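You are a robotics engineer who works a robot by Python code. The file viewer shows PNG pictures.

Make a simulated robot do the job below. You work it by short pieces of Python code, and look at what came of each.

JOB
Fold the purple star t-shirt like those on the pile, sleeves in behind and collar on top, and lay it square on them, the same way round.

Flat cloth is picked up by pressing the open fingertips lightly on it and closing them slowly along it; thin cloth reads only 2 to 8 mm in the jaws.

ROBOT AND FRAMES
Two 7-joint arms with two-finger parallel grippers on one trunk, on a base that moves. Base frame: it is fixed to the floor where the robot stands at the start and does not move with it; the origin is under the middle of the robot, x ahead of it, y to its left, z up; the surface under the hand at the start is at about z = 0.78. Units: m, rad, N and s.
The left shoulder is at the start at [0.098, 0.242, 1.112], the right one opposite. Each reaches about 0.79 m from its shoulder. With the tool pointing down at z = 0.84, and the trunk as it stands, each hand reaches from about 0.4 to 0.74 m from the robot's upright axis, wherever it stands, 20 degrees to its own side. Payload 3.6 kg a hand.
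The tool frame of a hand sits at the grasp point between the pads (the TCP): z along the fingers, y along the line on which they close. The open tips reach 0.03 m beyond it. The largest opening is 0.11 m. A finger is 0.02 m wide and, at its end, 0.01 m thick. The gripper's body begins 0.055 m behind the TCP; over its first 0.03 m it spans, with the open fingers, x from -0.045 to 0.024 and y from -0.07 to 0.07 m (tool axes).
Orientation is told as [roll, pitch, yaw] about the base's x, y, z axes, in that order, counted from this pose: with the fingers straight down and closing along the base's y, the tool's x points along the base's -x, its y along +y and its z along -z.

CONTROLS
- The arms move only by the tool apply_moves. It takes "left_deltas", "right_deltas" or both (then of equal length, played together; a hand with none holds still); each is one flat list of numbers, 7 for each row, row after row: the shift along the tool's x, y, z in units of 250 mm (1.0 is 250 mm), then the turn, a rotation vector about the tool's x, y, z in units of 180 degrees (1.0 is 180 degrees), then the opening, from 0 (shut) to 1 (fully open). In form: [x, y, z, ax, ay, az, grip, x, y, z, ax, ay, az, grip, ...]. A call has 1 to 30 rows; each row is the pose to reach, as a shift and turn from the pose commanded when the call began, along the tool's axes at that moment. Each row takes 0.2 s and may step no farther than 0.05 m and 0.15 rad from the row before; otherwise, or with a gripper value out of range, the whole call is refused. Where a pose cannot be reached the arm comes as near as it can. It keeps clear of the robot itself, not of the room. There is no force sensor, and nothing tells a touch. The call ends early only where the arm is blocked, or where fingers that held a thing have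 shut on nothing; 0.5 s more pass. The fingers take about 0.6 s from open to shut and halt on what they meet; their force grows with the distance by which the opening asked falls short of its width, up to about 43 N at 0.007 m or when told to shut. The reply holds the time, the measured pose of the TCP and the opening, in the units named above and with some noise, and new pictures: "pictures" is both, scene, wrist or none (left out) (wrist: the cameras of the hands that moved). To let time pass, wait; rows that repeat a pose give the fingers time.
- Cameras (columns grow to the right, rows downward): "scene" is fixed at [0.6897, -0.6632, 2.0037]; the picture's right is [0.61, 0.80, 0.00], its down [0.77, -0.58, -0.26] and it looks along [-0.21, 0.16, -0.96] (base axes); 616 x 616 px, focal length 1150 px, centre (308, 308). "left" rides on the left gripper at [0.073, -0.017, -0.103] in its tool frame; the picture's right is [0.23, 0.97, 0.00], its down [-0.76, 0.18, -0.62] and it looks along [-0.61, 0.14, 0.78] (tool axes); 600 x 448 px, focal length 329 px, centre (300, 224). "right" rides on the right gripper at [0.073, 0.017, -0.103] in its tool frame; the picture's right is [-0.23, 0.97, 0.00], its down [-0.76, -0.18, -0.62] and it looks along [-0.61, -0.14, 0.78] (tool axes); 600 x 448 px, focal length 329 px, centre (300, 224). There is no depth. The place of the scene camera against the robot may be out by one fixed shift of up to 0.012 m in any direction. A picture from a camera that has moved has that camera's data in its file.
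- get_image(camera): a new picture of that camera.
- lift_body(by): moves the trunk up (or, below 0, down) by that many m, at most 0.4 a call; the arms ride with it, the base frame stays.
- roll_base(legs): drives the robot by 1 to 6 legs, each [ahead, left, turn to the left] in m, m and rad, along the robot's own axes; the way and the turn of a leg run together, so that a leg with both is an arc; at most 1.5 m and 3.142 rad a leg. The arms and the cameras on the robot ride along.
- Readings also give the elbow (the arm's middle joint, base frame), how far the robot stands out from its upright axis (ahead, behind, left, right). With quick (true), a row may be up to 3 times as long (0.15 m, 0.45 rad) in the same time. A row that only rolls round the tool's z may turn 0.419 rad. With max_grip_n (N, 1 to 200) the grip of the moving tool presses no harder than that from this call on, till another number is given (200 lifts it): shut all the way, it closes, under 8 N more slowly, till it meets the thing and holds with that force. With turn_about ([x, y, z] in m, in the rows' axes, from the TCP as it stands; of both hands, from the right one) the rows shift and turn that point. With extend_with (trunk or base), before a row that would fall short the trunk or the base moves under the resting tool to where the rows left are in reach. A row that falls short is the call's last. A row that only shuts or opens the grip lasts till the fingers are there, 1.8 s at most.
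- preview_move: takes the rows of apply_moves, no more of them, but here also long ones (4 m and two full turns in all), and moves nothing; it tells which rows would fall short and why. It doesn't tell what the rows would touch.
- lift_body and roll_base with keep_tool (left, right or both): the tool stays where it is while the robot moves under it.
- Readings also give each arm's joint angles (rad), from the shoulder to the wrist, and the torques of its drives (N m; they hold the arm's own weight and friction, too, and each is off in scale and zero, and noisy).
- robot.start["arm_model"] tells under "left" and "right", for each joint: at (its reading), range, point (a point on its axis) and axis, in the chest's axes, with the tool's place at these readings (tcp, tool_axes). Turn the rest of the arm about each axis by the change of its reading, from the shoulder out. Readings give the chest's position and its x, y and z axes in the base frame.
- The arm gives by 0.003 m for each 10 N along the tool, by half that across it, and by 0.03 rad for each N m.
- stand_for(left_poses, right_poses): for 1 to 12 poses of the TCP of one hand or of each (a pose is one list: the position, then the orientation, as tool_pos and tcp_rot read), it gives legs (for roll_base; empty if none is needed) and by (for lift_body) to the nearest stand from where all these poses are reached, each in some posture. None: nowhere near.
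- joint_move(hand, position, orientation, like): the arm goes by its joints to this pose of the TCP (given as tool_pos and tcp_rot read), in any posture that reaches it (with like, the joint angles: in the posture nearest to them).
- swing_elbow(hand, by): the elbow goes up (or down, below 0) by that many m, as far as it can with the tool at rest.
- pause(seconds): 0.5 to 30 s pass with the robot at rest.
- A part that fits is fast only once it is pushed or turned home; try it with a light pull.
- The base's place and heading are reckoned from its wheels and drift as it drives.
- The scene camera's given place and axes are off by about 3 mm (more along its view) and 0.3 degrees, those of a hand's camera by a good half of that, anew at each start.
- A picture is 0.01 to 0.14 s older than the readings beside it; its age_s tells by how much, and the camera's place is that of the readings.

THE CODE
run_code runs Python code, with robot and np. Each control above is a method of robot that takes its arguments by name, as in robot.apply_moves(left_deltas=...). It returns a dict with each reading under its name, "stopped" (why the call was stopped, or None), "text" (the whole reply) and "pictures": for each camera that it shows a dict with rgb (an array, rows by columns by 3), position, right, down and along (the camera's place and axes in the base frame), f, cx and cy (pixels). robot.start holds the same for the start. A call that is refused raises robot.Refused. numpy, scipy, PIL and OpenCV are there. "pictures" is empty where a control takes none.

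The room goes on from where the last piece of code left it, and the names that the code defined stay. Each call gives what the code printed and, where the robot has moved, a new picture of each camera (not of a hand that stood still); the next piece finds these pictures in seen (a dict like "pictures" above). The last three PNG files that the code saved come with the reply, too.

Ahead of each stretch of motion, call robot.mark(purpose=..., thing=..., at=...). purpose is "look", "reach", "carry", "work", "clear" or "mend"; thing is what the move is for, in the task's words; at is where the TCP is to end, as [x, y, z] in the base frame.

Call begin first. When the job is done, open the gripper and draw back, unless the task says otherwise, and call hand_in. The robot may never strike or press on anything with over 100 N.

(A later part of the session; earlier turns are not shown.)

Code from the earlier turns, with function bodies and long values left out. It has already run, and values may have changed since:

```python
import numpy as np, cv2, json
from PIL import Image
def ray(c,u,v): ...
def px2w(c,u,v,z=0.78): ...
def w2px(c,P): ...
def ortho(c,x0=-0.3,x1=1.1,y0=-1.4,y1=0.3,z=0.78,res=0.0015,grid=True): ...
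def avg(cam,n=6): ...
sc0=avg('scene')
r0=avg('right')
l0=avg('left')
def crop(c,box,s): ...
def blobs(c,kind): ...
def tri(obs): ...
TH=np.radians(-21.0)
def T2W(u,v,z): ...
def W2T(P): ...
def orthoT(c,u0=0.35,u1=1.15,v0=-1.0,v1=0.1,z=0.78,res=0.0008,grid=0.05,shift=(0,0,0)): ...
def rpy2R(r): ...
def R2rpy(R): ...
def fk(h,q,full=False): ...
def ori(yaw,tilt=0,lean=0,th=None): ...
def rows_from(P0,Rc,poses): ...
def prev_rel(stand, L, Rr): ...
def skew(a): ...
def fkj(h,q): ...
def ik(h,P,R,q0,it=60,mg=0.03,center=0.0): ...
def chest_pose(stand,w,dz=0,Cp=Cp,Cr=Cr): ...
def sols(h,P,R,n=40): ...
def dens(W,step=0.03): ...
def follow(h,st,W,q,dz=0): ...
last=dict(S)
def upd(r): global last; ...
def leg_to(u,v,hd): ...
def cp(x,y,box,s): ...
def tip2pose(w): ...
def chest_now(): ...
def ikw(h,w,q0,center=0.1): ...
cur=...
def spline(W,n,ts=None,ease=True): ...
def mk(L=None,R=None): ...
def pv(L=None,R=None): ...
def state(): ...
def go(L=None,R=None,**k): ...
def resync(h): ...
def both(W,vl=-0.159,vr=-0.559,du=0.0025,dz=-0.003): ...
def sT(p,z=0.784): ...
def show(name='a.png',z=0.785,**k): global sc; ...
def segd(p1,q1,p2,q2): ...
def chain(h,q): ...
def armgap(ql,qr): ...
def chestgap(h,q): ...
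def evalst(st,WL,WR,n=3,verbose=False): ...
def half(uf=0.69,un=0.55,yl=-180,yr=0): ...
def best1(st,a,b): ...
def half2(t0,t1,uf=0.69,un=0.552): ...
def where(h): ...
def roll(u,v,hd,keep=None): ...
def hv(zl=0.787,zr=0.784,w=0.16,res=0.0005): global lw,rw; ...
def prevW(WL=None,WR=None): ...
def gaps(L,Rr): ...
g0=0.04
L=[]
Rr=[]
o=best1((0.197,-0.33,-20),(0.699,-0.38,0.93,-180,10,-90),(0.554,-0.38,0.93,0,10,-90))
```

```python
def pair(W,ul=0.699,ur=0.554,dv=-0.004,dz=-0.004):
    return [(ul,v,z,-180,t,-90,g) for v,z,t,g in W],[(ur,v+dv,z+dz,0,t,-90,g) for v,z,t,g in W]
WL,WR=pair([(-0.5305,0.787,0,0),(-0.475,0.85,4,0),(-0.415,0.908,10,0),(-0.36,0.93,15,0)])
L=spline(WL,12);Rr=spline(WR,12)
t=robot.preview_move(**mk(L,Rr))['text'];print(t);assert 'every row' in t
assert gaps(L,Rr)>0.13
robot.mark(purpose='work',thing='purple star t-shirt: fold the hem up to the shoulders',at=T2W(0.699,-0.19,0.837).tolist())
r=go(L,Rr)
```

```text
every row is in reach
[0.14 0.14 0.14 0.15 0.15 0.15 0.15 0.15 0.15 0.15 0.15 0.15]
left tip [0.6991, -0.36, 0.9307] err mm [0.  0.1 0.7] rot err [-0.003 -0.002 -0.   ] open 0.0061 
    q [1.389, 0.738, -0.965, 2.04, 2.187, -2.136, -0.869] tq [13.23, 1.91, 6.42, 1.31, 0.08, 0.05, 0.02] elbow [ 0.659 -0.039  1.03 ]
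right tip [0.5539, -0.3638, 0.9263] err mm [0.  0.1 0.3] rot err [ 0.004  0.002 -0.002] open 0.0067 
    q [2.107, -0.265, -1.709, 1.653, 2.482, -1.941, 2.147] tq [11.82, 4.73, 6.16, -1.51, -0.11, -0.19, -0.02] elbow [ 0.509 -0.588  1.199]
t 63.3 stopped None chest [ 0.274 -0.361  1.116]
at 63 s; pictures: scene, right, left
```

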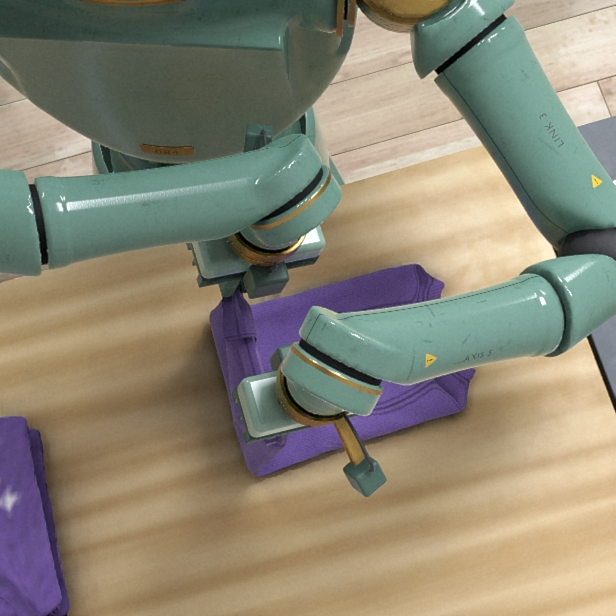

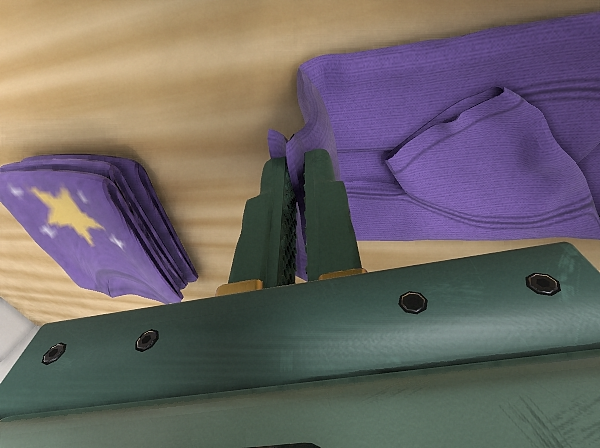

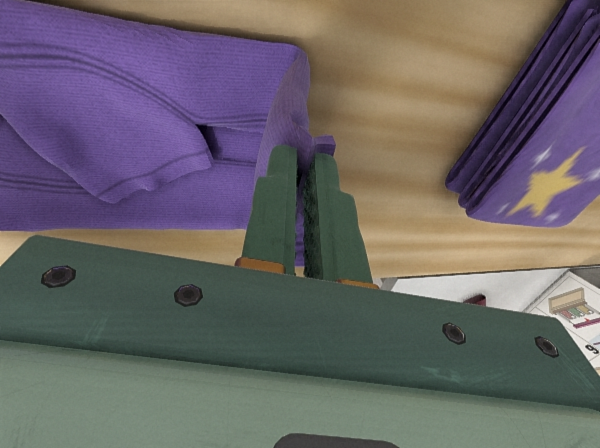

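```python
l8=seen['left'];r8=seen['right']
for p in [(380,278),(383,288),(484,296),(465,302),(486,304),(566,268)]: print(p,W2T(px2w(l8,*p,z=0.78)))
r=upd(robot.roll_base(legs=[leg_to(0.165,-0.18,-14)],keep_tool='both'));print(r['stopped'])
print(W2T(list(last['robot x, y, heading'][:2])+[0]),np.degrees(last['robot x, y, heading'][2]-TH));state()
crop(l8,(350,240,600,370),5).save('a.png')
```

```text
(380, 278) [ 0.432 -0.596  0.78 ]
(383, 288) [ 0.407 -0.612  0.78 ]
(484, 296) [ 0.36  -0.862  0.78 ]
(465, 302) [ 0.346 -0.824  0.78 ]
(486, 304) [ 0.332 -0.889  0.78 ]
(566, 268) [ 0.431 -1.025  0.78 ]
None
[ 0.167 -0.184  0.   ] -14.580679077624122
left tip [0.6991, -0.3639, 0.93] err mm [ 0.1 -3.9  0. ] rot err [-0.    -0.002 -0.   ] open 0.0045 
    q [1.508, 0.091, -1.045, 1.374, 1.951, -2.133, -1.019] tq [16.49, -0.98, 6.02, 1.81, 0.03, 0.15, -0.06] elbow [ 0.618 -0.049  1.039]
right tip [0.5534, -0.3676, 0.9257] err mm [-0.6 -3.6 -0.3] rot err [ 0.002 -0.    -0.005] open 0.0067 
    q [2.08, 0.309, -1.777, 1.993, 2.377, -1.97, 2.037] tq [14.55, 1.3, 5.92, -1.43, -0.01, -0.3, 0.04] elbow [ 0.471 -0.583  1.194]
t 67.4 stopped None chest [ 0.244 -0.205  1.117]
at 67 s; pictures: scene, right, left, a.png
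```

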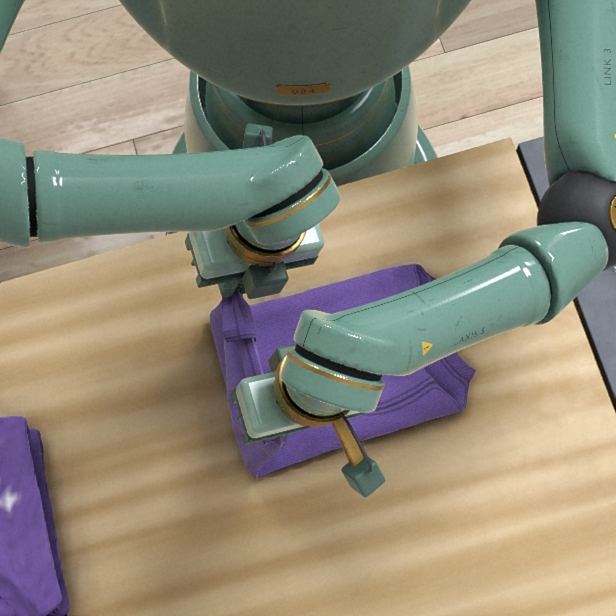

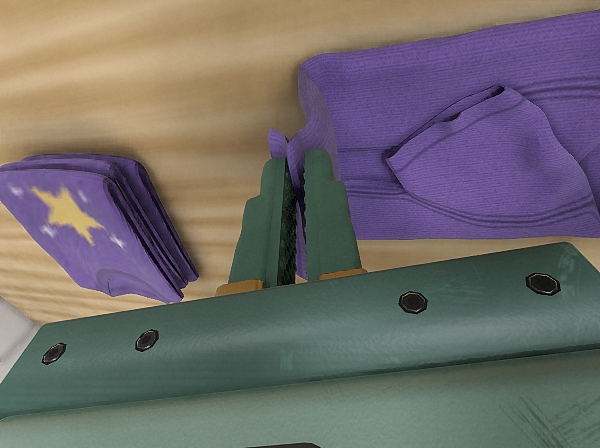

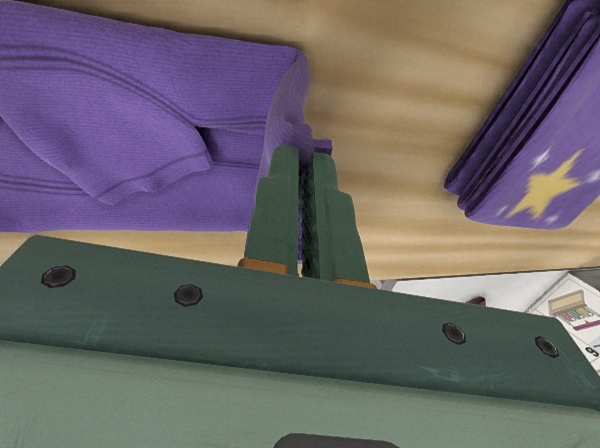

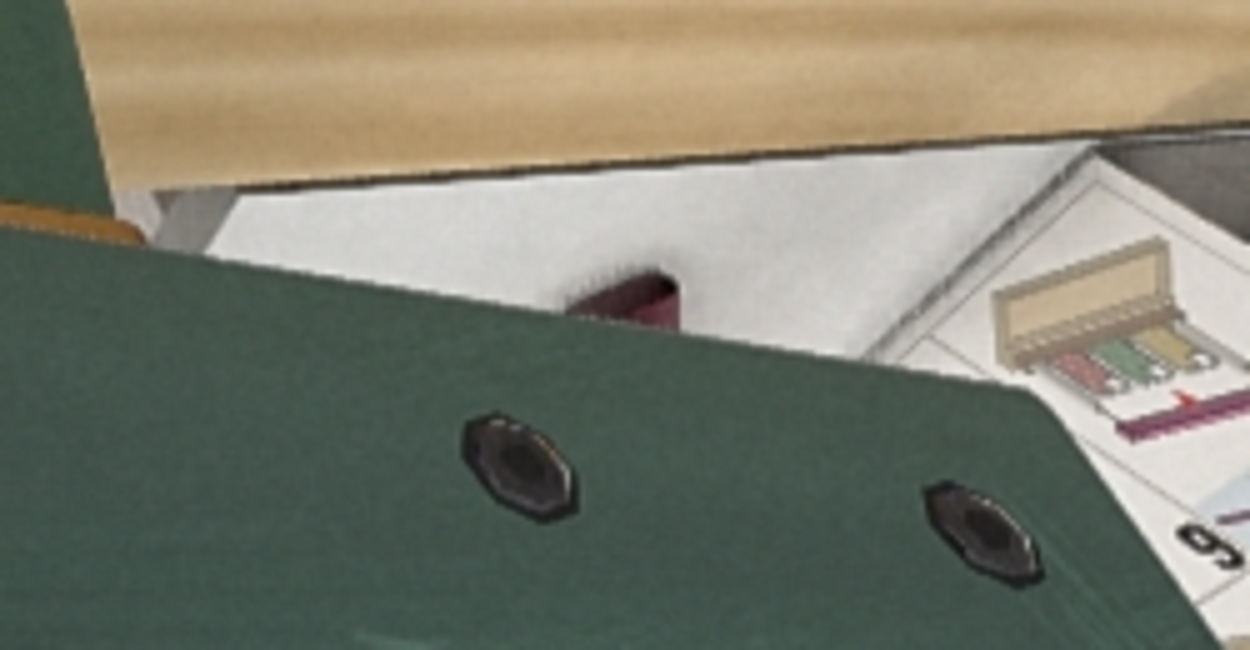

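```python
for h in ('left','right'): resync(h);cur[h][:3]=where(h)
WL,WR=pair([(-0.364,0.93,15,0),(-0.31,0.905,22,0),(-0.25,0.852,29,0),(-0.210,0.812,33,0)])
L=spline(WL,12);Rr=spline(WR,12)
t=robot.preview_move(**mk(L,Rr))['text'];print(t);assert 'every row' in t
assert gaps(L,Rr)>0.118
r=go(L,Rr);show()
```

```text
every row is in reach
[0.14 0.14 0.14 0.14 0.14 0.14 0.14 0.13 0.13 0.12 0.12 0.12]
left tip [0.6988, -0.2098, 0.8124] err mm [-0.1  0.2  0.4] rot err [-0.     0.002  0.002] open 0.0038 
    q [0.862, 0.592, -0.675, 1.845, 1.709, -1.733, -1.548] tq [12.21, 3.11, 5.43, 3.97, 0.27, 0.38, 0.01] elbow [0.536 0.133 0.91 ]
right tip [0.5538, -0.2144, 0.8075] err mm [-0.  -0.4 -0.5] rot err [-0.     0.002 -0.005] open 0.0064 
    q [1.691, -0.412, -1.89, 1.316, 2.388, -2.353, 2.375] tq [13.42, -0.17, 5.72, -0.06, -0.16, -0.36, 0.06] elbow [ 0.504 -0.367  1.076]
t 74.1 stopped None chest [ 0.244 -0.205  1.117]
at 74 s; pictures: scene, right, left, a.png
```

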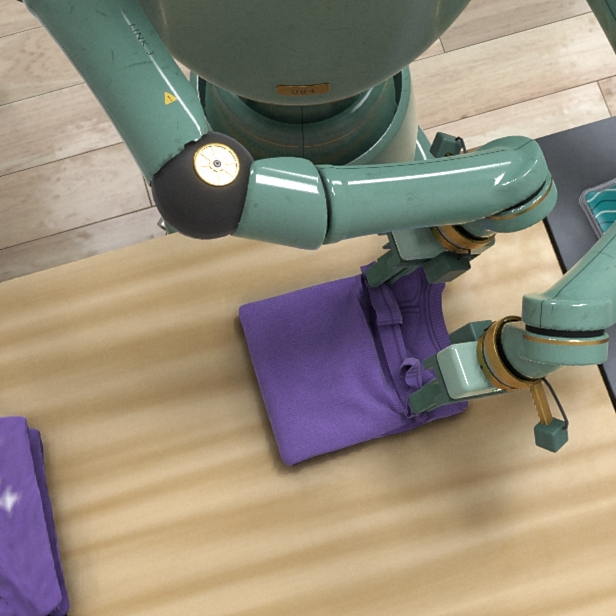

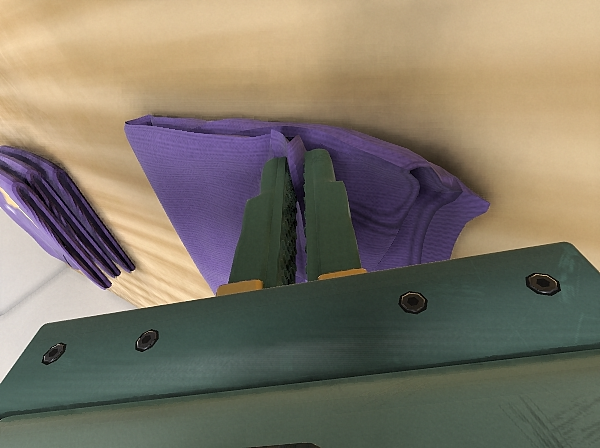

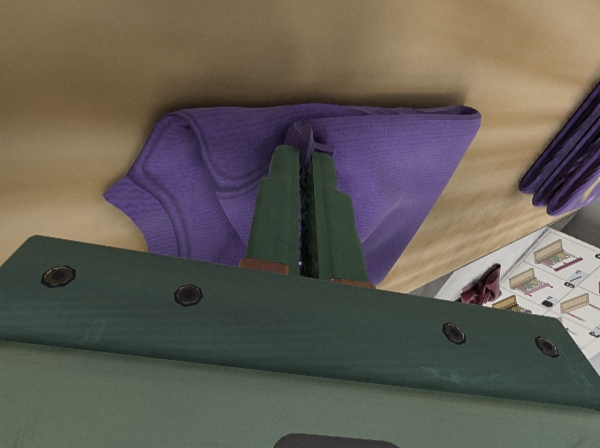

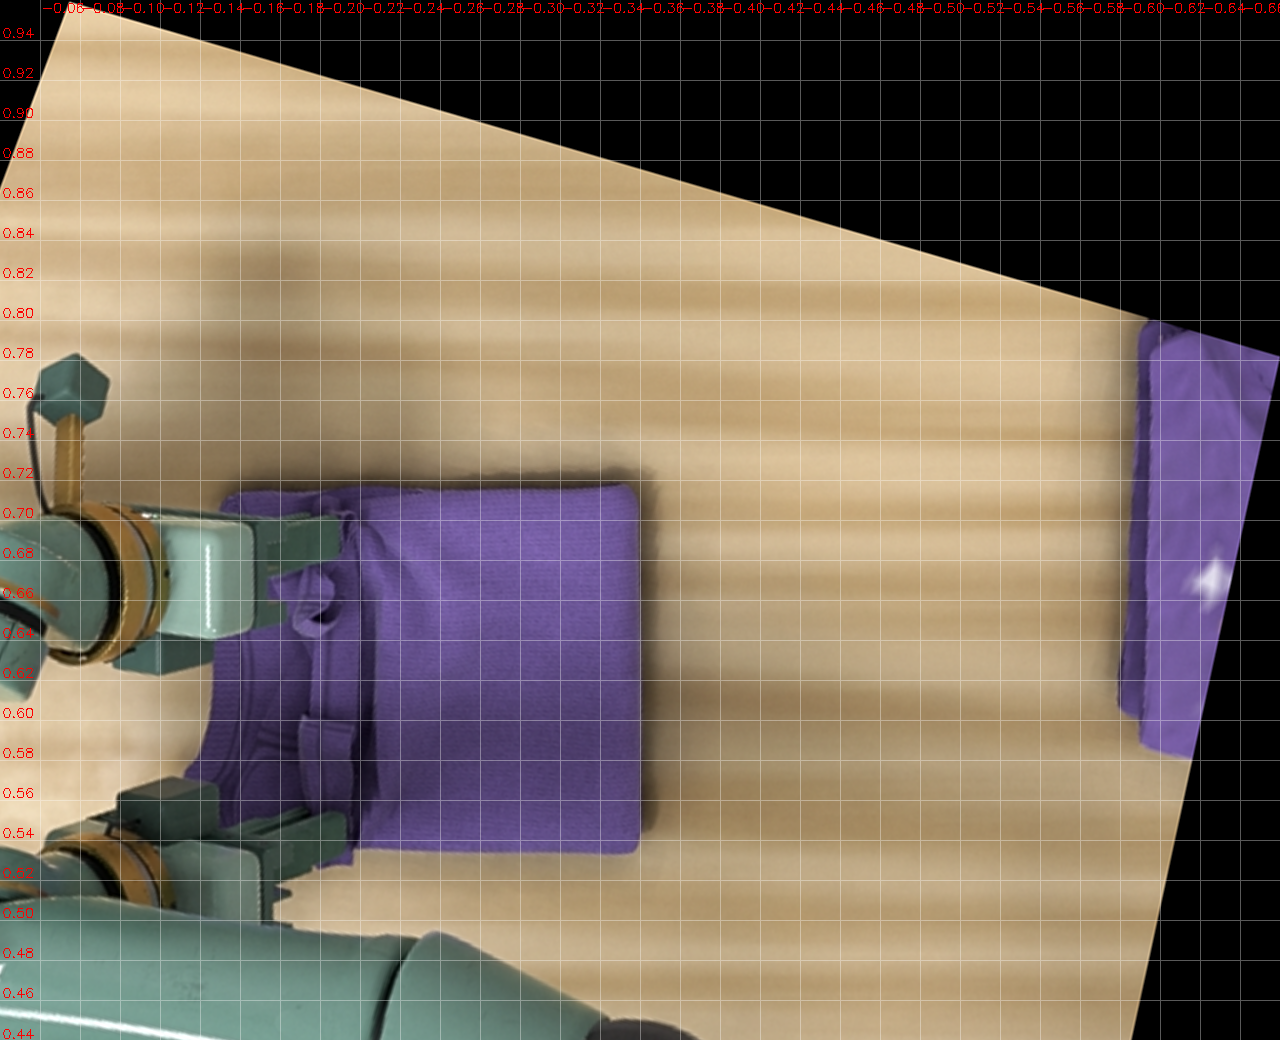

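```python
WL,WR=pair([(-0.210,0.812,33,0.006),(-0.208,0.815,27,0.026),(-0.208,0.819,12,0.046),(-0.209,0.820,-4,0.052),(-0.209,0.820,-12,0.052)])
L=spline(WL,9,ts=[0,0.25,0.55,0.85,1]);Rr=spline(WR,9,ts=[0,0.25,0.55,0.85,1])
L[:,6]=np.maximum(L[:,6],0.014);Rr[:,6]=np.maximum(Rr[:,6],0.014)
t=robot.preview_move(**mk(L,Rr))['text'];print(t);assert 'every row' in t
gaps(L,Rr)
robot.mark(purpose='work',thing='purple star t-shirt: let go of the hem and smooth it flat',at=T2W(0.699,-0.135,0.835).tolist())
r=go(L,Rr);show()
```

```text
every row is in reach
[0.12 0.12 0.13 0.13 0.14 0.14 0.14 0.14 0.14]
left tip [0.699, -0.2092, 0.8205] err mm [ 0.1 -0.3  0.5] rot err [0.002 0.    0.002] open 0.0509 
    q [1.449, 0.326, -1.339, 1.524, 2.11, -2.395, -0.846] tq [14.84, -0.48, 7.12, 1.84, -0.13, -0.05, -0.07] elbow [0.621 0.023 1.017]
right tip [0.5539, -0.2128, 0.8157] err mm [-0.2  0.1 -0.3] rot err [ 0.002 -0.003 -0.001] open 0.0506 
    q [1.323, 0.147, -1.382, 1.866, 1.822, -1.943, 2.012] tq [13.69, -1.34, 5.99, 2.25, 0.01, 0.0, 0.09] elbow [ 0.471 -0.532  0.977]
t 76.5 stopped None chest [ 0.244 -0.205  1.117]
at 76 s; pictures: scene, right, left, a.png
```

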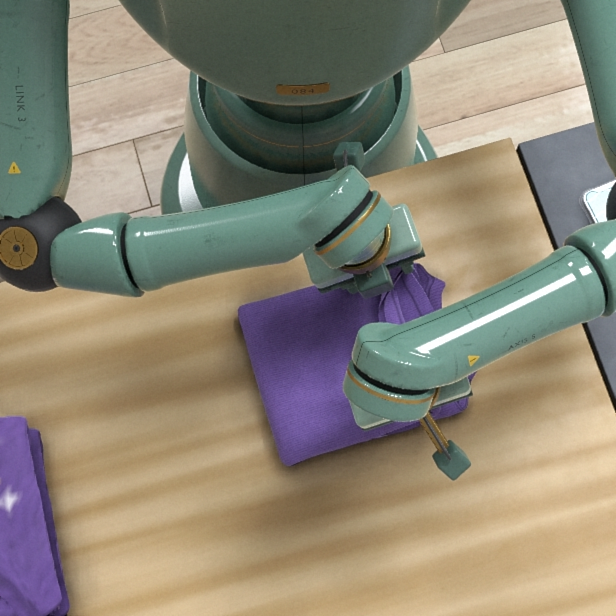

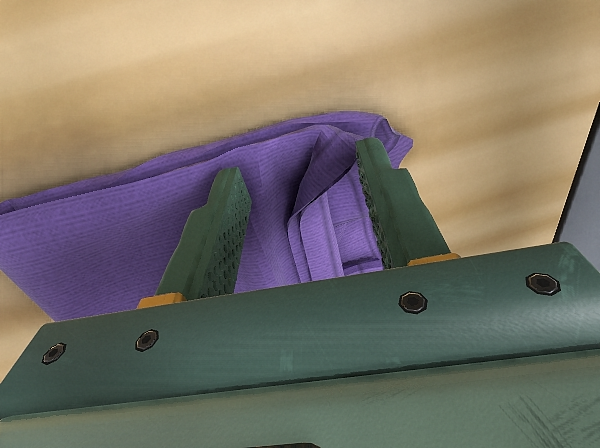

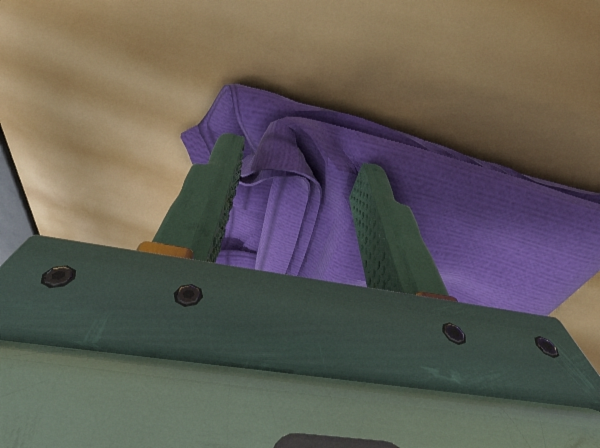

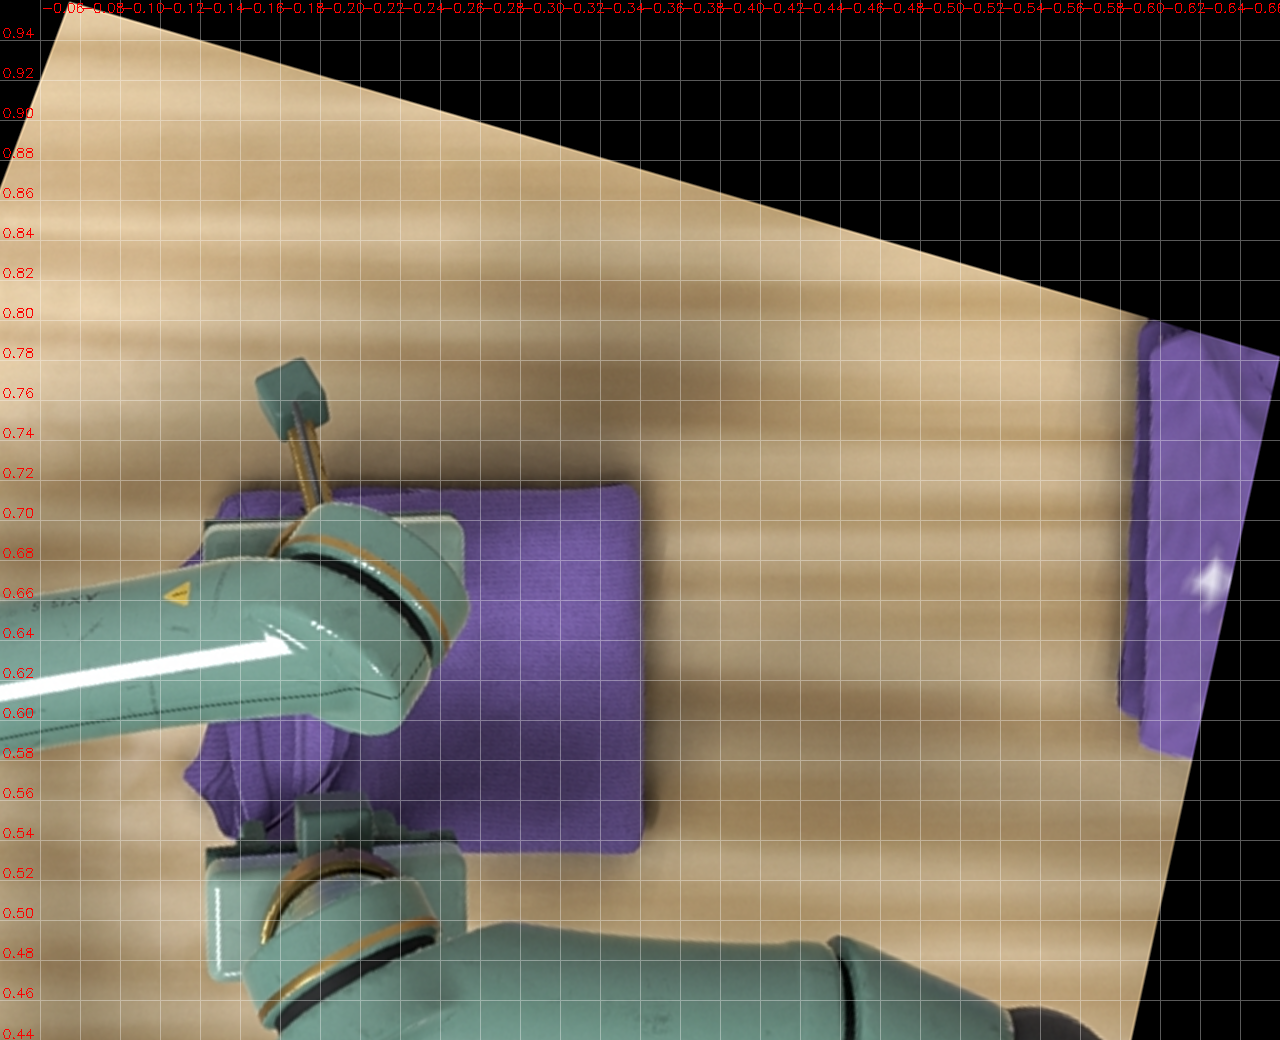

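```python
lw=avg('left',3);rw=avg('right',3)
crop(rw,(190,95,430,295),5).save('a.png');crop(lw,(170,75,410,295),5).save('b.png')
```

```text
at 76 s; pictures: a.png, b.png
```

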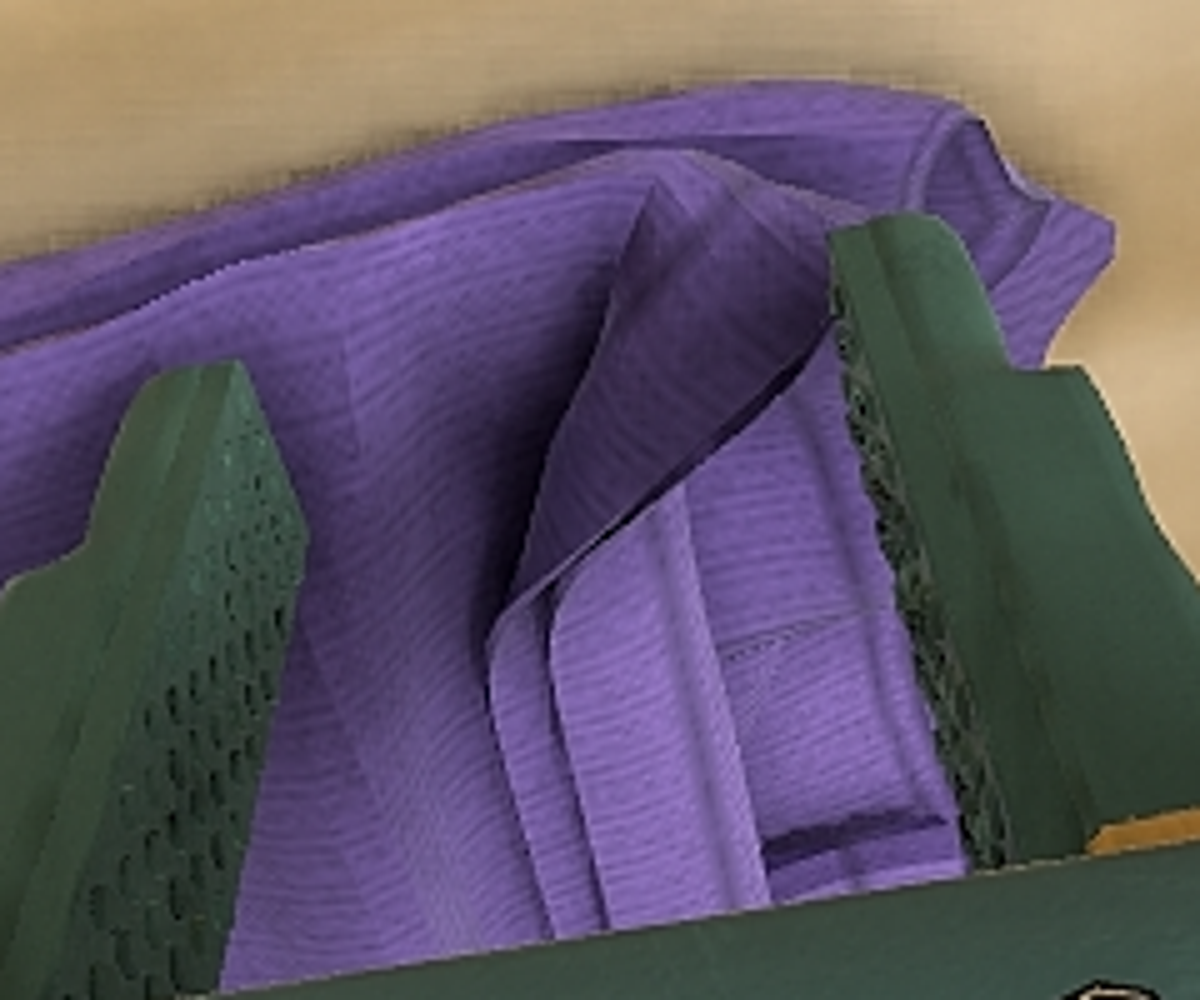

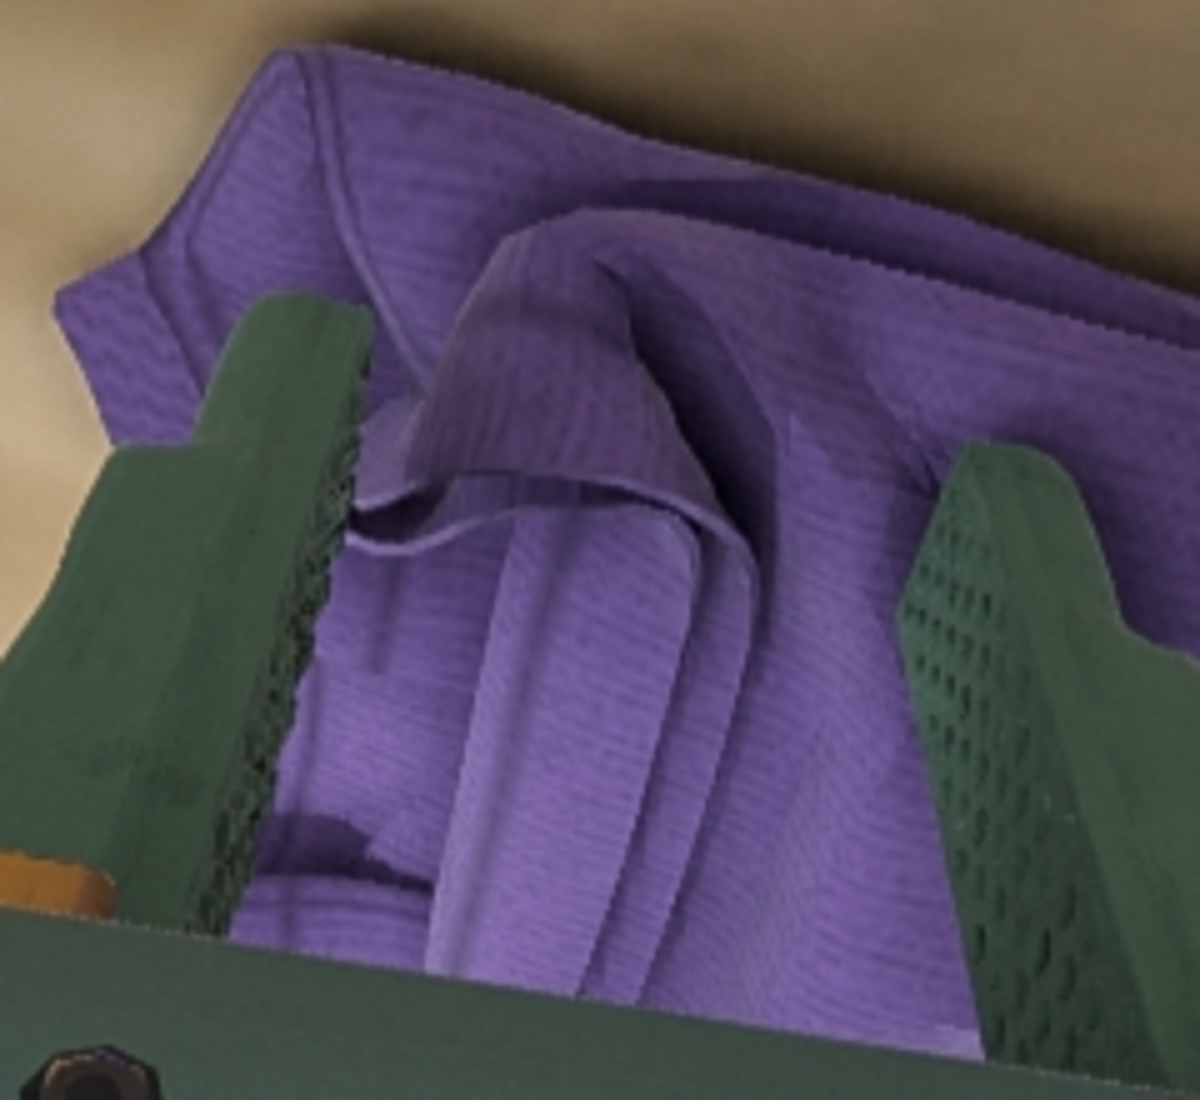

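```python
W=[(0,-0.209,0.820,-12,0),(0.8,-0.206,0.817,-13.8,0.85),(1,-0.190,0.812,-14.4,1),(1,-0.168,0.808,-14.4,1),(1,-0.147,0.804,-14.4,1),(1,-0.135,0.804,-14.4,1),(1,-0.128,0.822,-14.4,1),(1,-0.135,0.85,-12,1)]
WL=[(0.699-0.024*k,v,z,-180,t,-90+33.7*m,0.052) for k,v,z,t,m in W];WR=[(0.554+0.024*k,v-0.004,z-0.004,0,t,-90-33.7*m,0.052) for k,v,z,t,m in W]
ts=np.cumsum([0,2.5,2,2,2,1.3,1.5,2]);ts=ts/ts[-1]
L=spline(WL,15,ts);Rr=spline(WR,15,ts)
t=robot.preview_move(**mk(L,Rr))['text'];print(t);assert 'every row' in t
assert gaps(L,Rr)>0.105
r=go(L,Rr);show()
lw=avg('left',3);rw=avg('right',3)
```

```text
every row is in reach
[0.14 0.14 0.13 0.13 0.12 0.12 0.12 0.12 0.12 0.12 0.12 0.12 0.12 0.12 0.12]
left tip [0.6748, -0.1349, 0.8496] err mm [-0.2  0.1 -0.3] rot err [-0.    -0.002  0.001] open 0.0509 
    q [1.492, 0.59, -1.33, 1.759, 2.332, -2.4, -0.836] tq [14.18, 0.77, 6.79, 0.96, 0.1, -0.1, -0.06] elbow [0.616 0.103 1.039]
right tip [0.5775, -0.1394, 0.8455] err mm [-0.6 -0.4 -0.5] rot err [-0.001 -0.004  0.005] open 0.0506 
    q [1.395, -0.11, -1.393, 1.691, 1.758, -2.005, 2.11] tq [13.78, -2.17, 6.23, 2.45, -0.1, -0.04, 0.07] elbow [ 0.494 -0.454  1.   ]
t 79.9 stopped None chest [ 0.244 -0.205  1.117]
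at 80 s; pictures: scene, right, left, a.png
```

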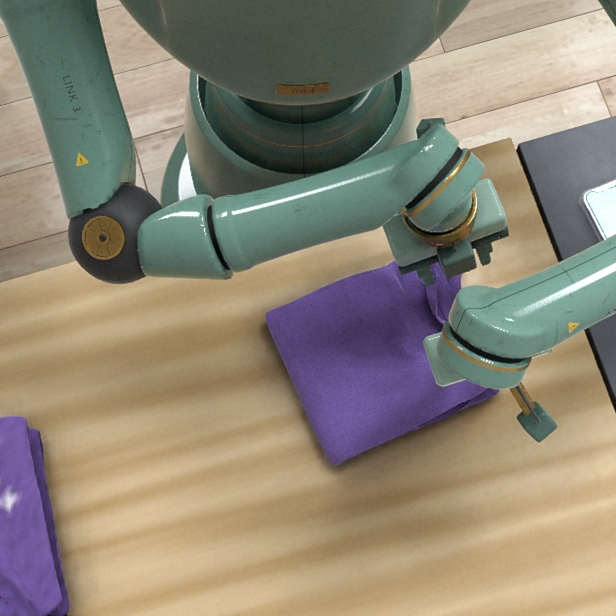

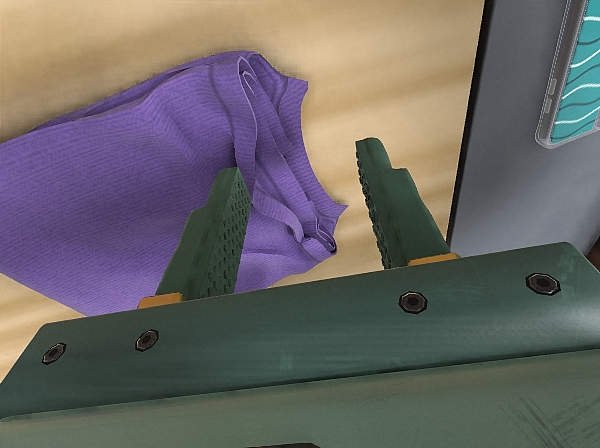

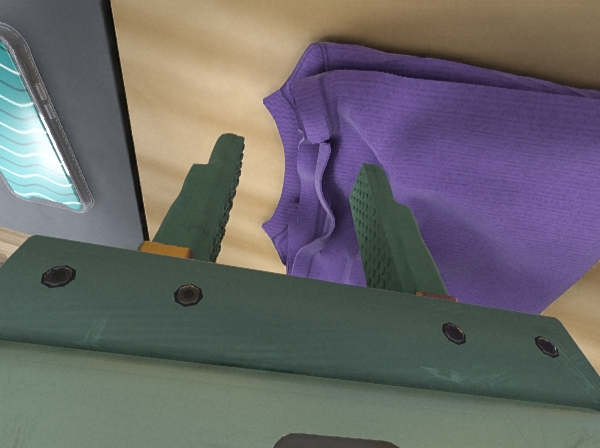

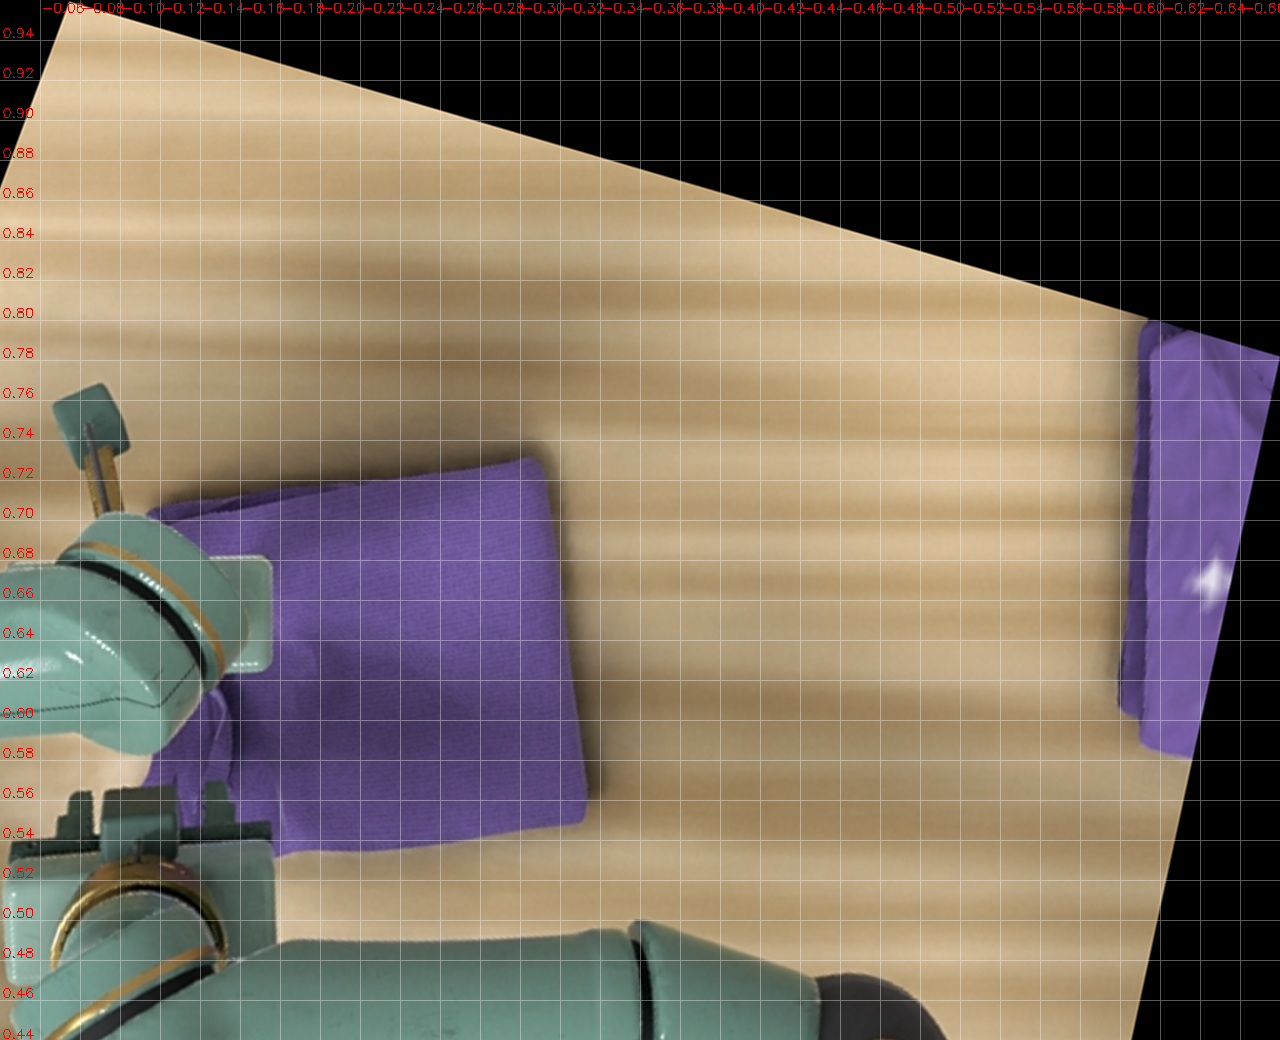

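```python
crop(rw,(120,35,370,300),4).save('a.png');crop(lw,(240,30,480,300),4).save('b.png')
kw=dict(u0=0.48,u1=0.78,v0=-0.36,v1=-0.04,res=0.0005,grid=0.02)
Image.fromarray(np.hstack([orthoT(lw,z=0.797,**kw),orthoT(rw,z=0.793,**kw)])).save('c.png')
```

```text
at 80 s; pictures: a.png, b.png, c.png
```

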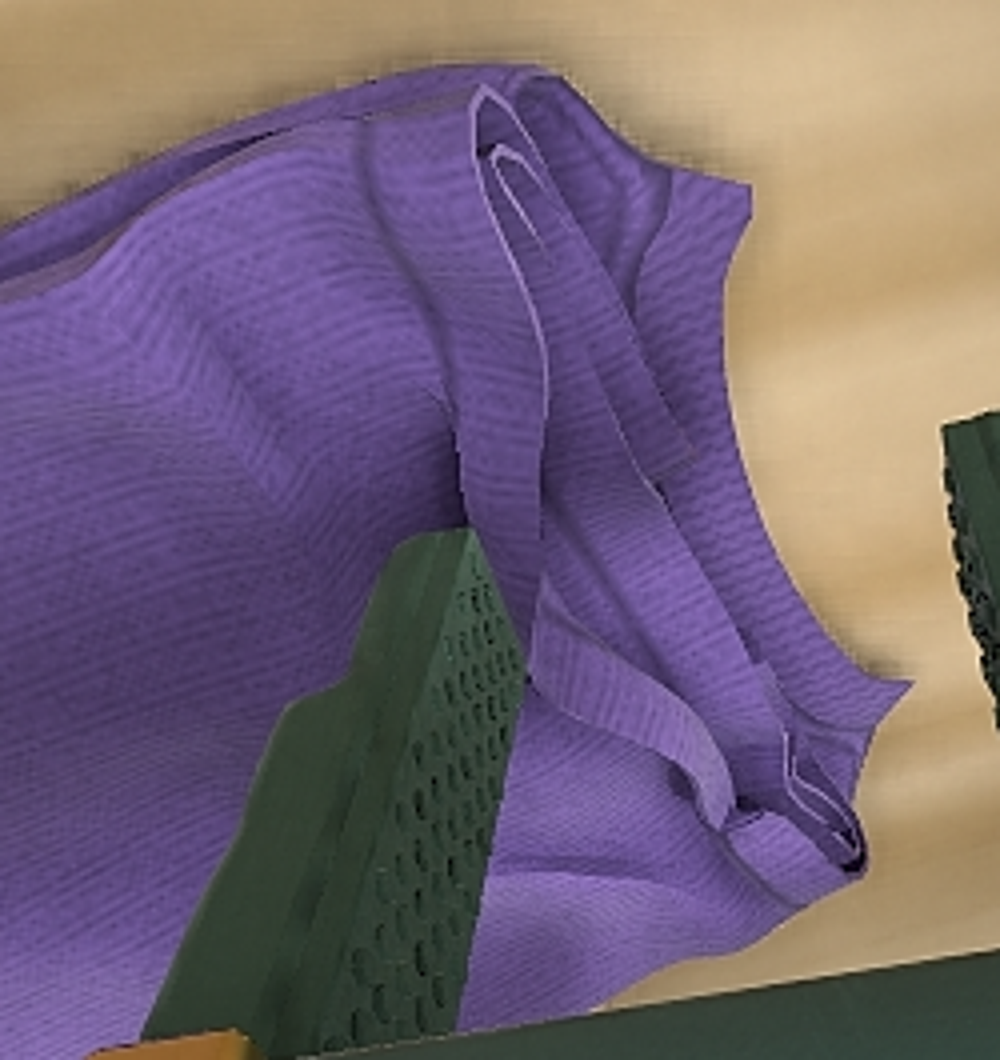

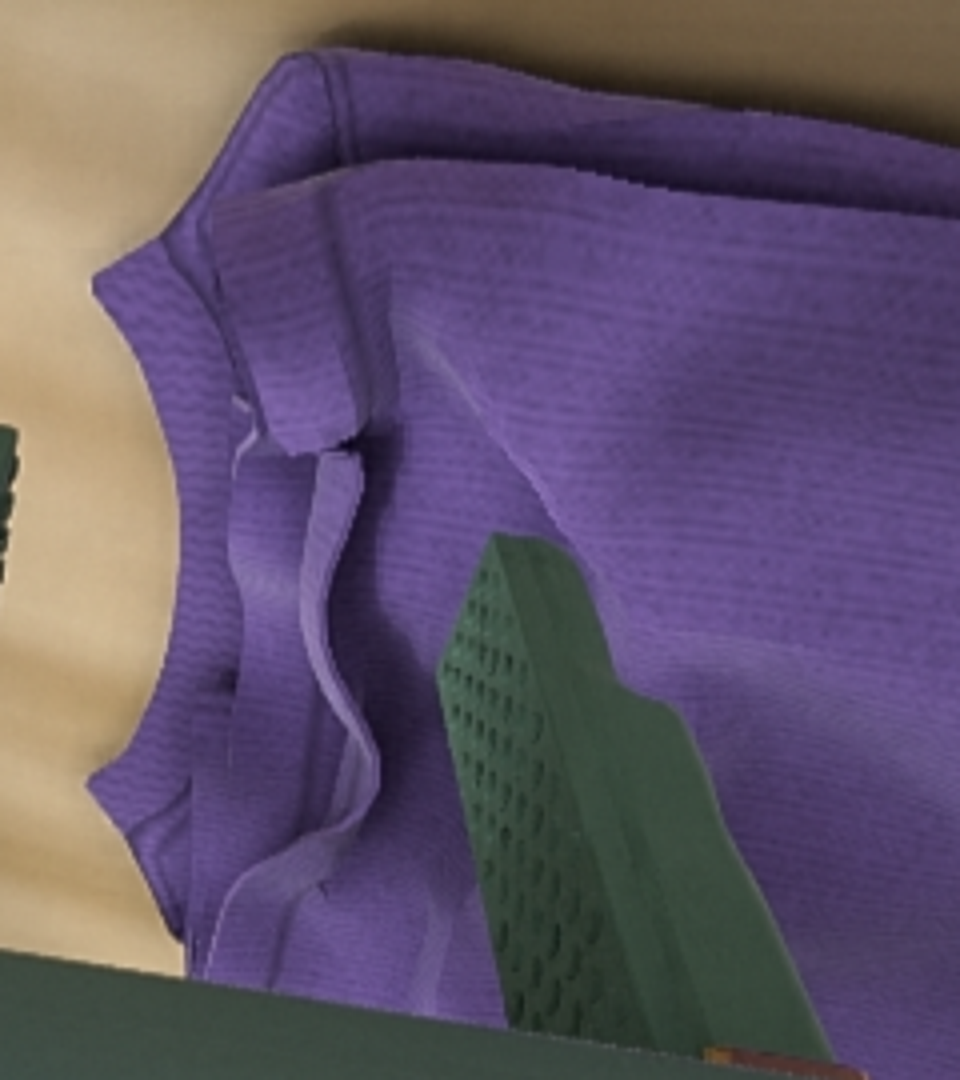

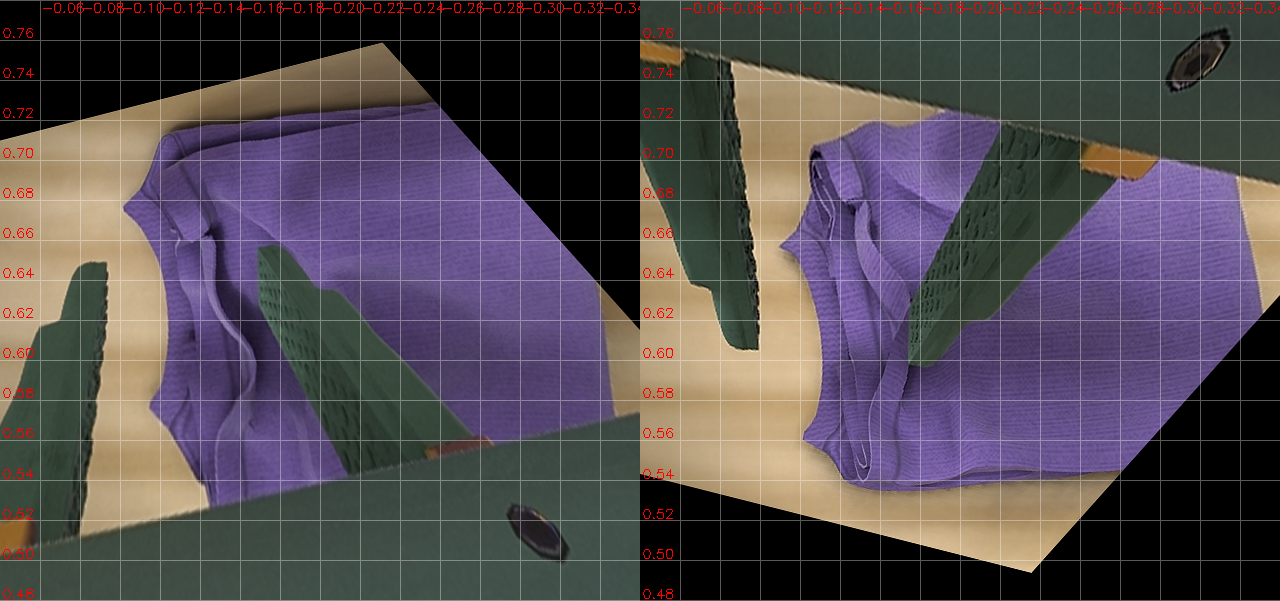

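```python
# same poses, written with the lean toward the collar side
a=cur['left'].copy();b=cur['right'].copy()
L=spline([a,(0.695,-0.21,0.862,-176,-9,-70,0.045),(0.709,-0.298,0.835,-172,-7,-82,0.04)],10)
Rr=spline([b,(0.569,-0.225,0.858,4,-9,-100,0.045),(0.565,-0.323,0.831,8,-7,-82,0.04)],10)
t=robot.preview_move(**mk(L,Rr))['text'];print(t);assert 'every row' in t
assert gaps(L,Rr)>0.115
robot.mark(purpose='reach',thing='folded purple star t-shirt (folded end)',at=T2W(0.709,-0.301,0.823).tolist())
r=go(L,Rr);show();hv(zl=0.795,zr=0.791,w=0.12,res=0.0004)
```

```text
every row is in reach
[0.12 0.12 0.13 0.13 0.14 0.14 0.14 0.14 0.14 0.14]
left tip [0.7087, -0.2972, 0.8354] err mm [-0.3  0.7  0.4] rot err [0.005 0.001 0.001] open 0.0419 
    q [1.487, 0.082, -1.279, 1.22, 2.028, -2.313, -0.834] tq [16.93, -1.44, 6.34, 2.23, 0.06, 0.0, -0.05] elbow [ 0.614 -0.053  1.026]
right tip [0.5654, -0.3232, 0.8308] err mm [ 0.4 -0.1 -0.2] rot err [-0.002 -0.    -0.   ] open 0.0406 
    q [1.349, 0.396, -1.29, 1.96, 2.0, -2.103, 1.803] tq [14.22, 0.07, 6.06, 1.87, -0.02, 0.01, 0.03] elbow [ 0.444 -0.604  0.992]
t 82.9 stopped None chest [ 0.244 -0.206  1.116]
at 83 s; pictures: scene, right, left, a.png, b.png
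```

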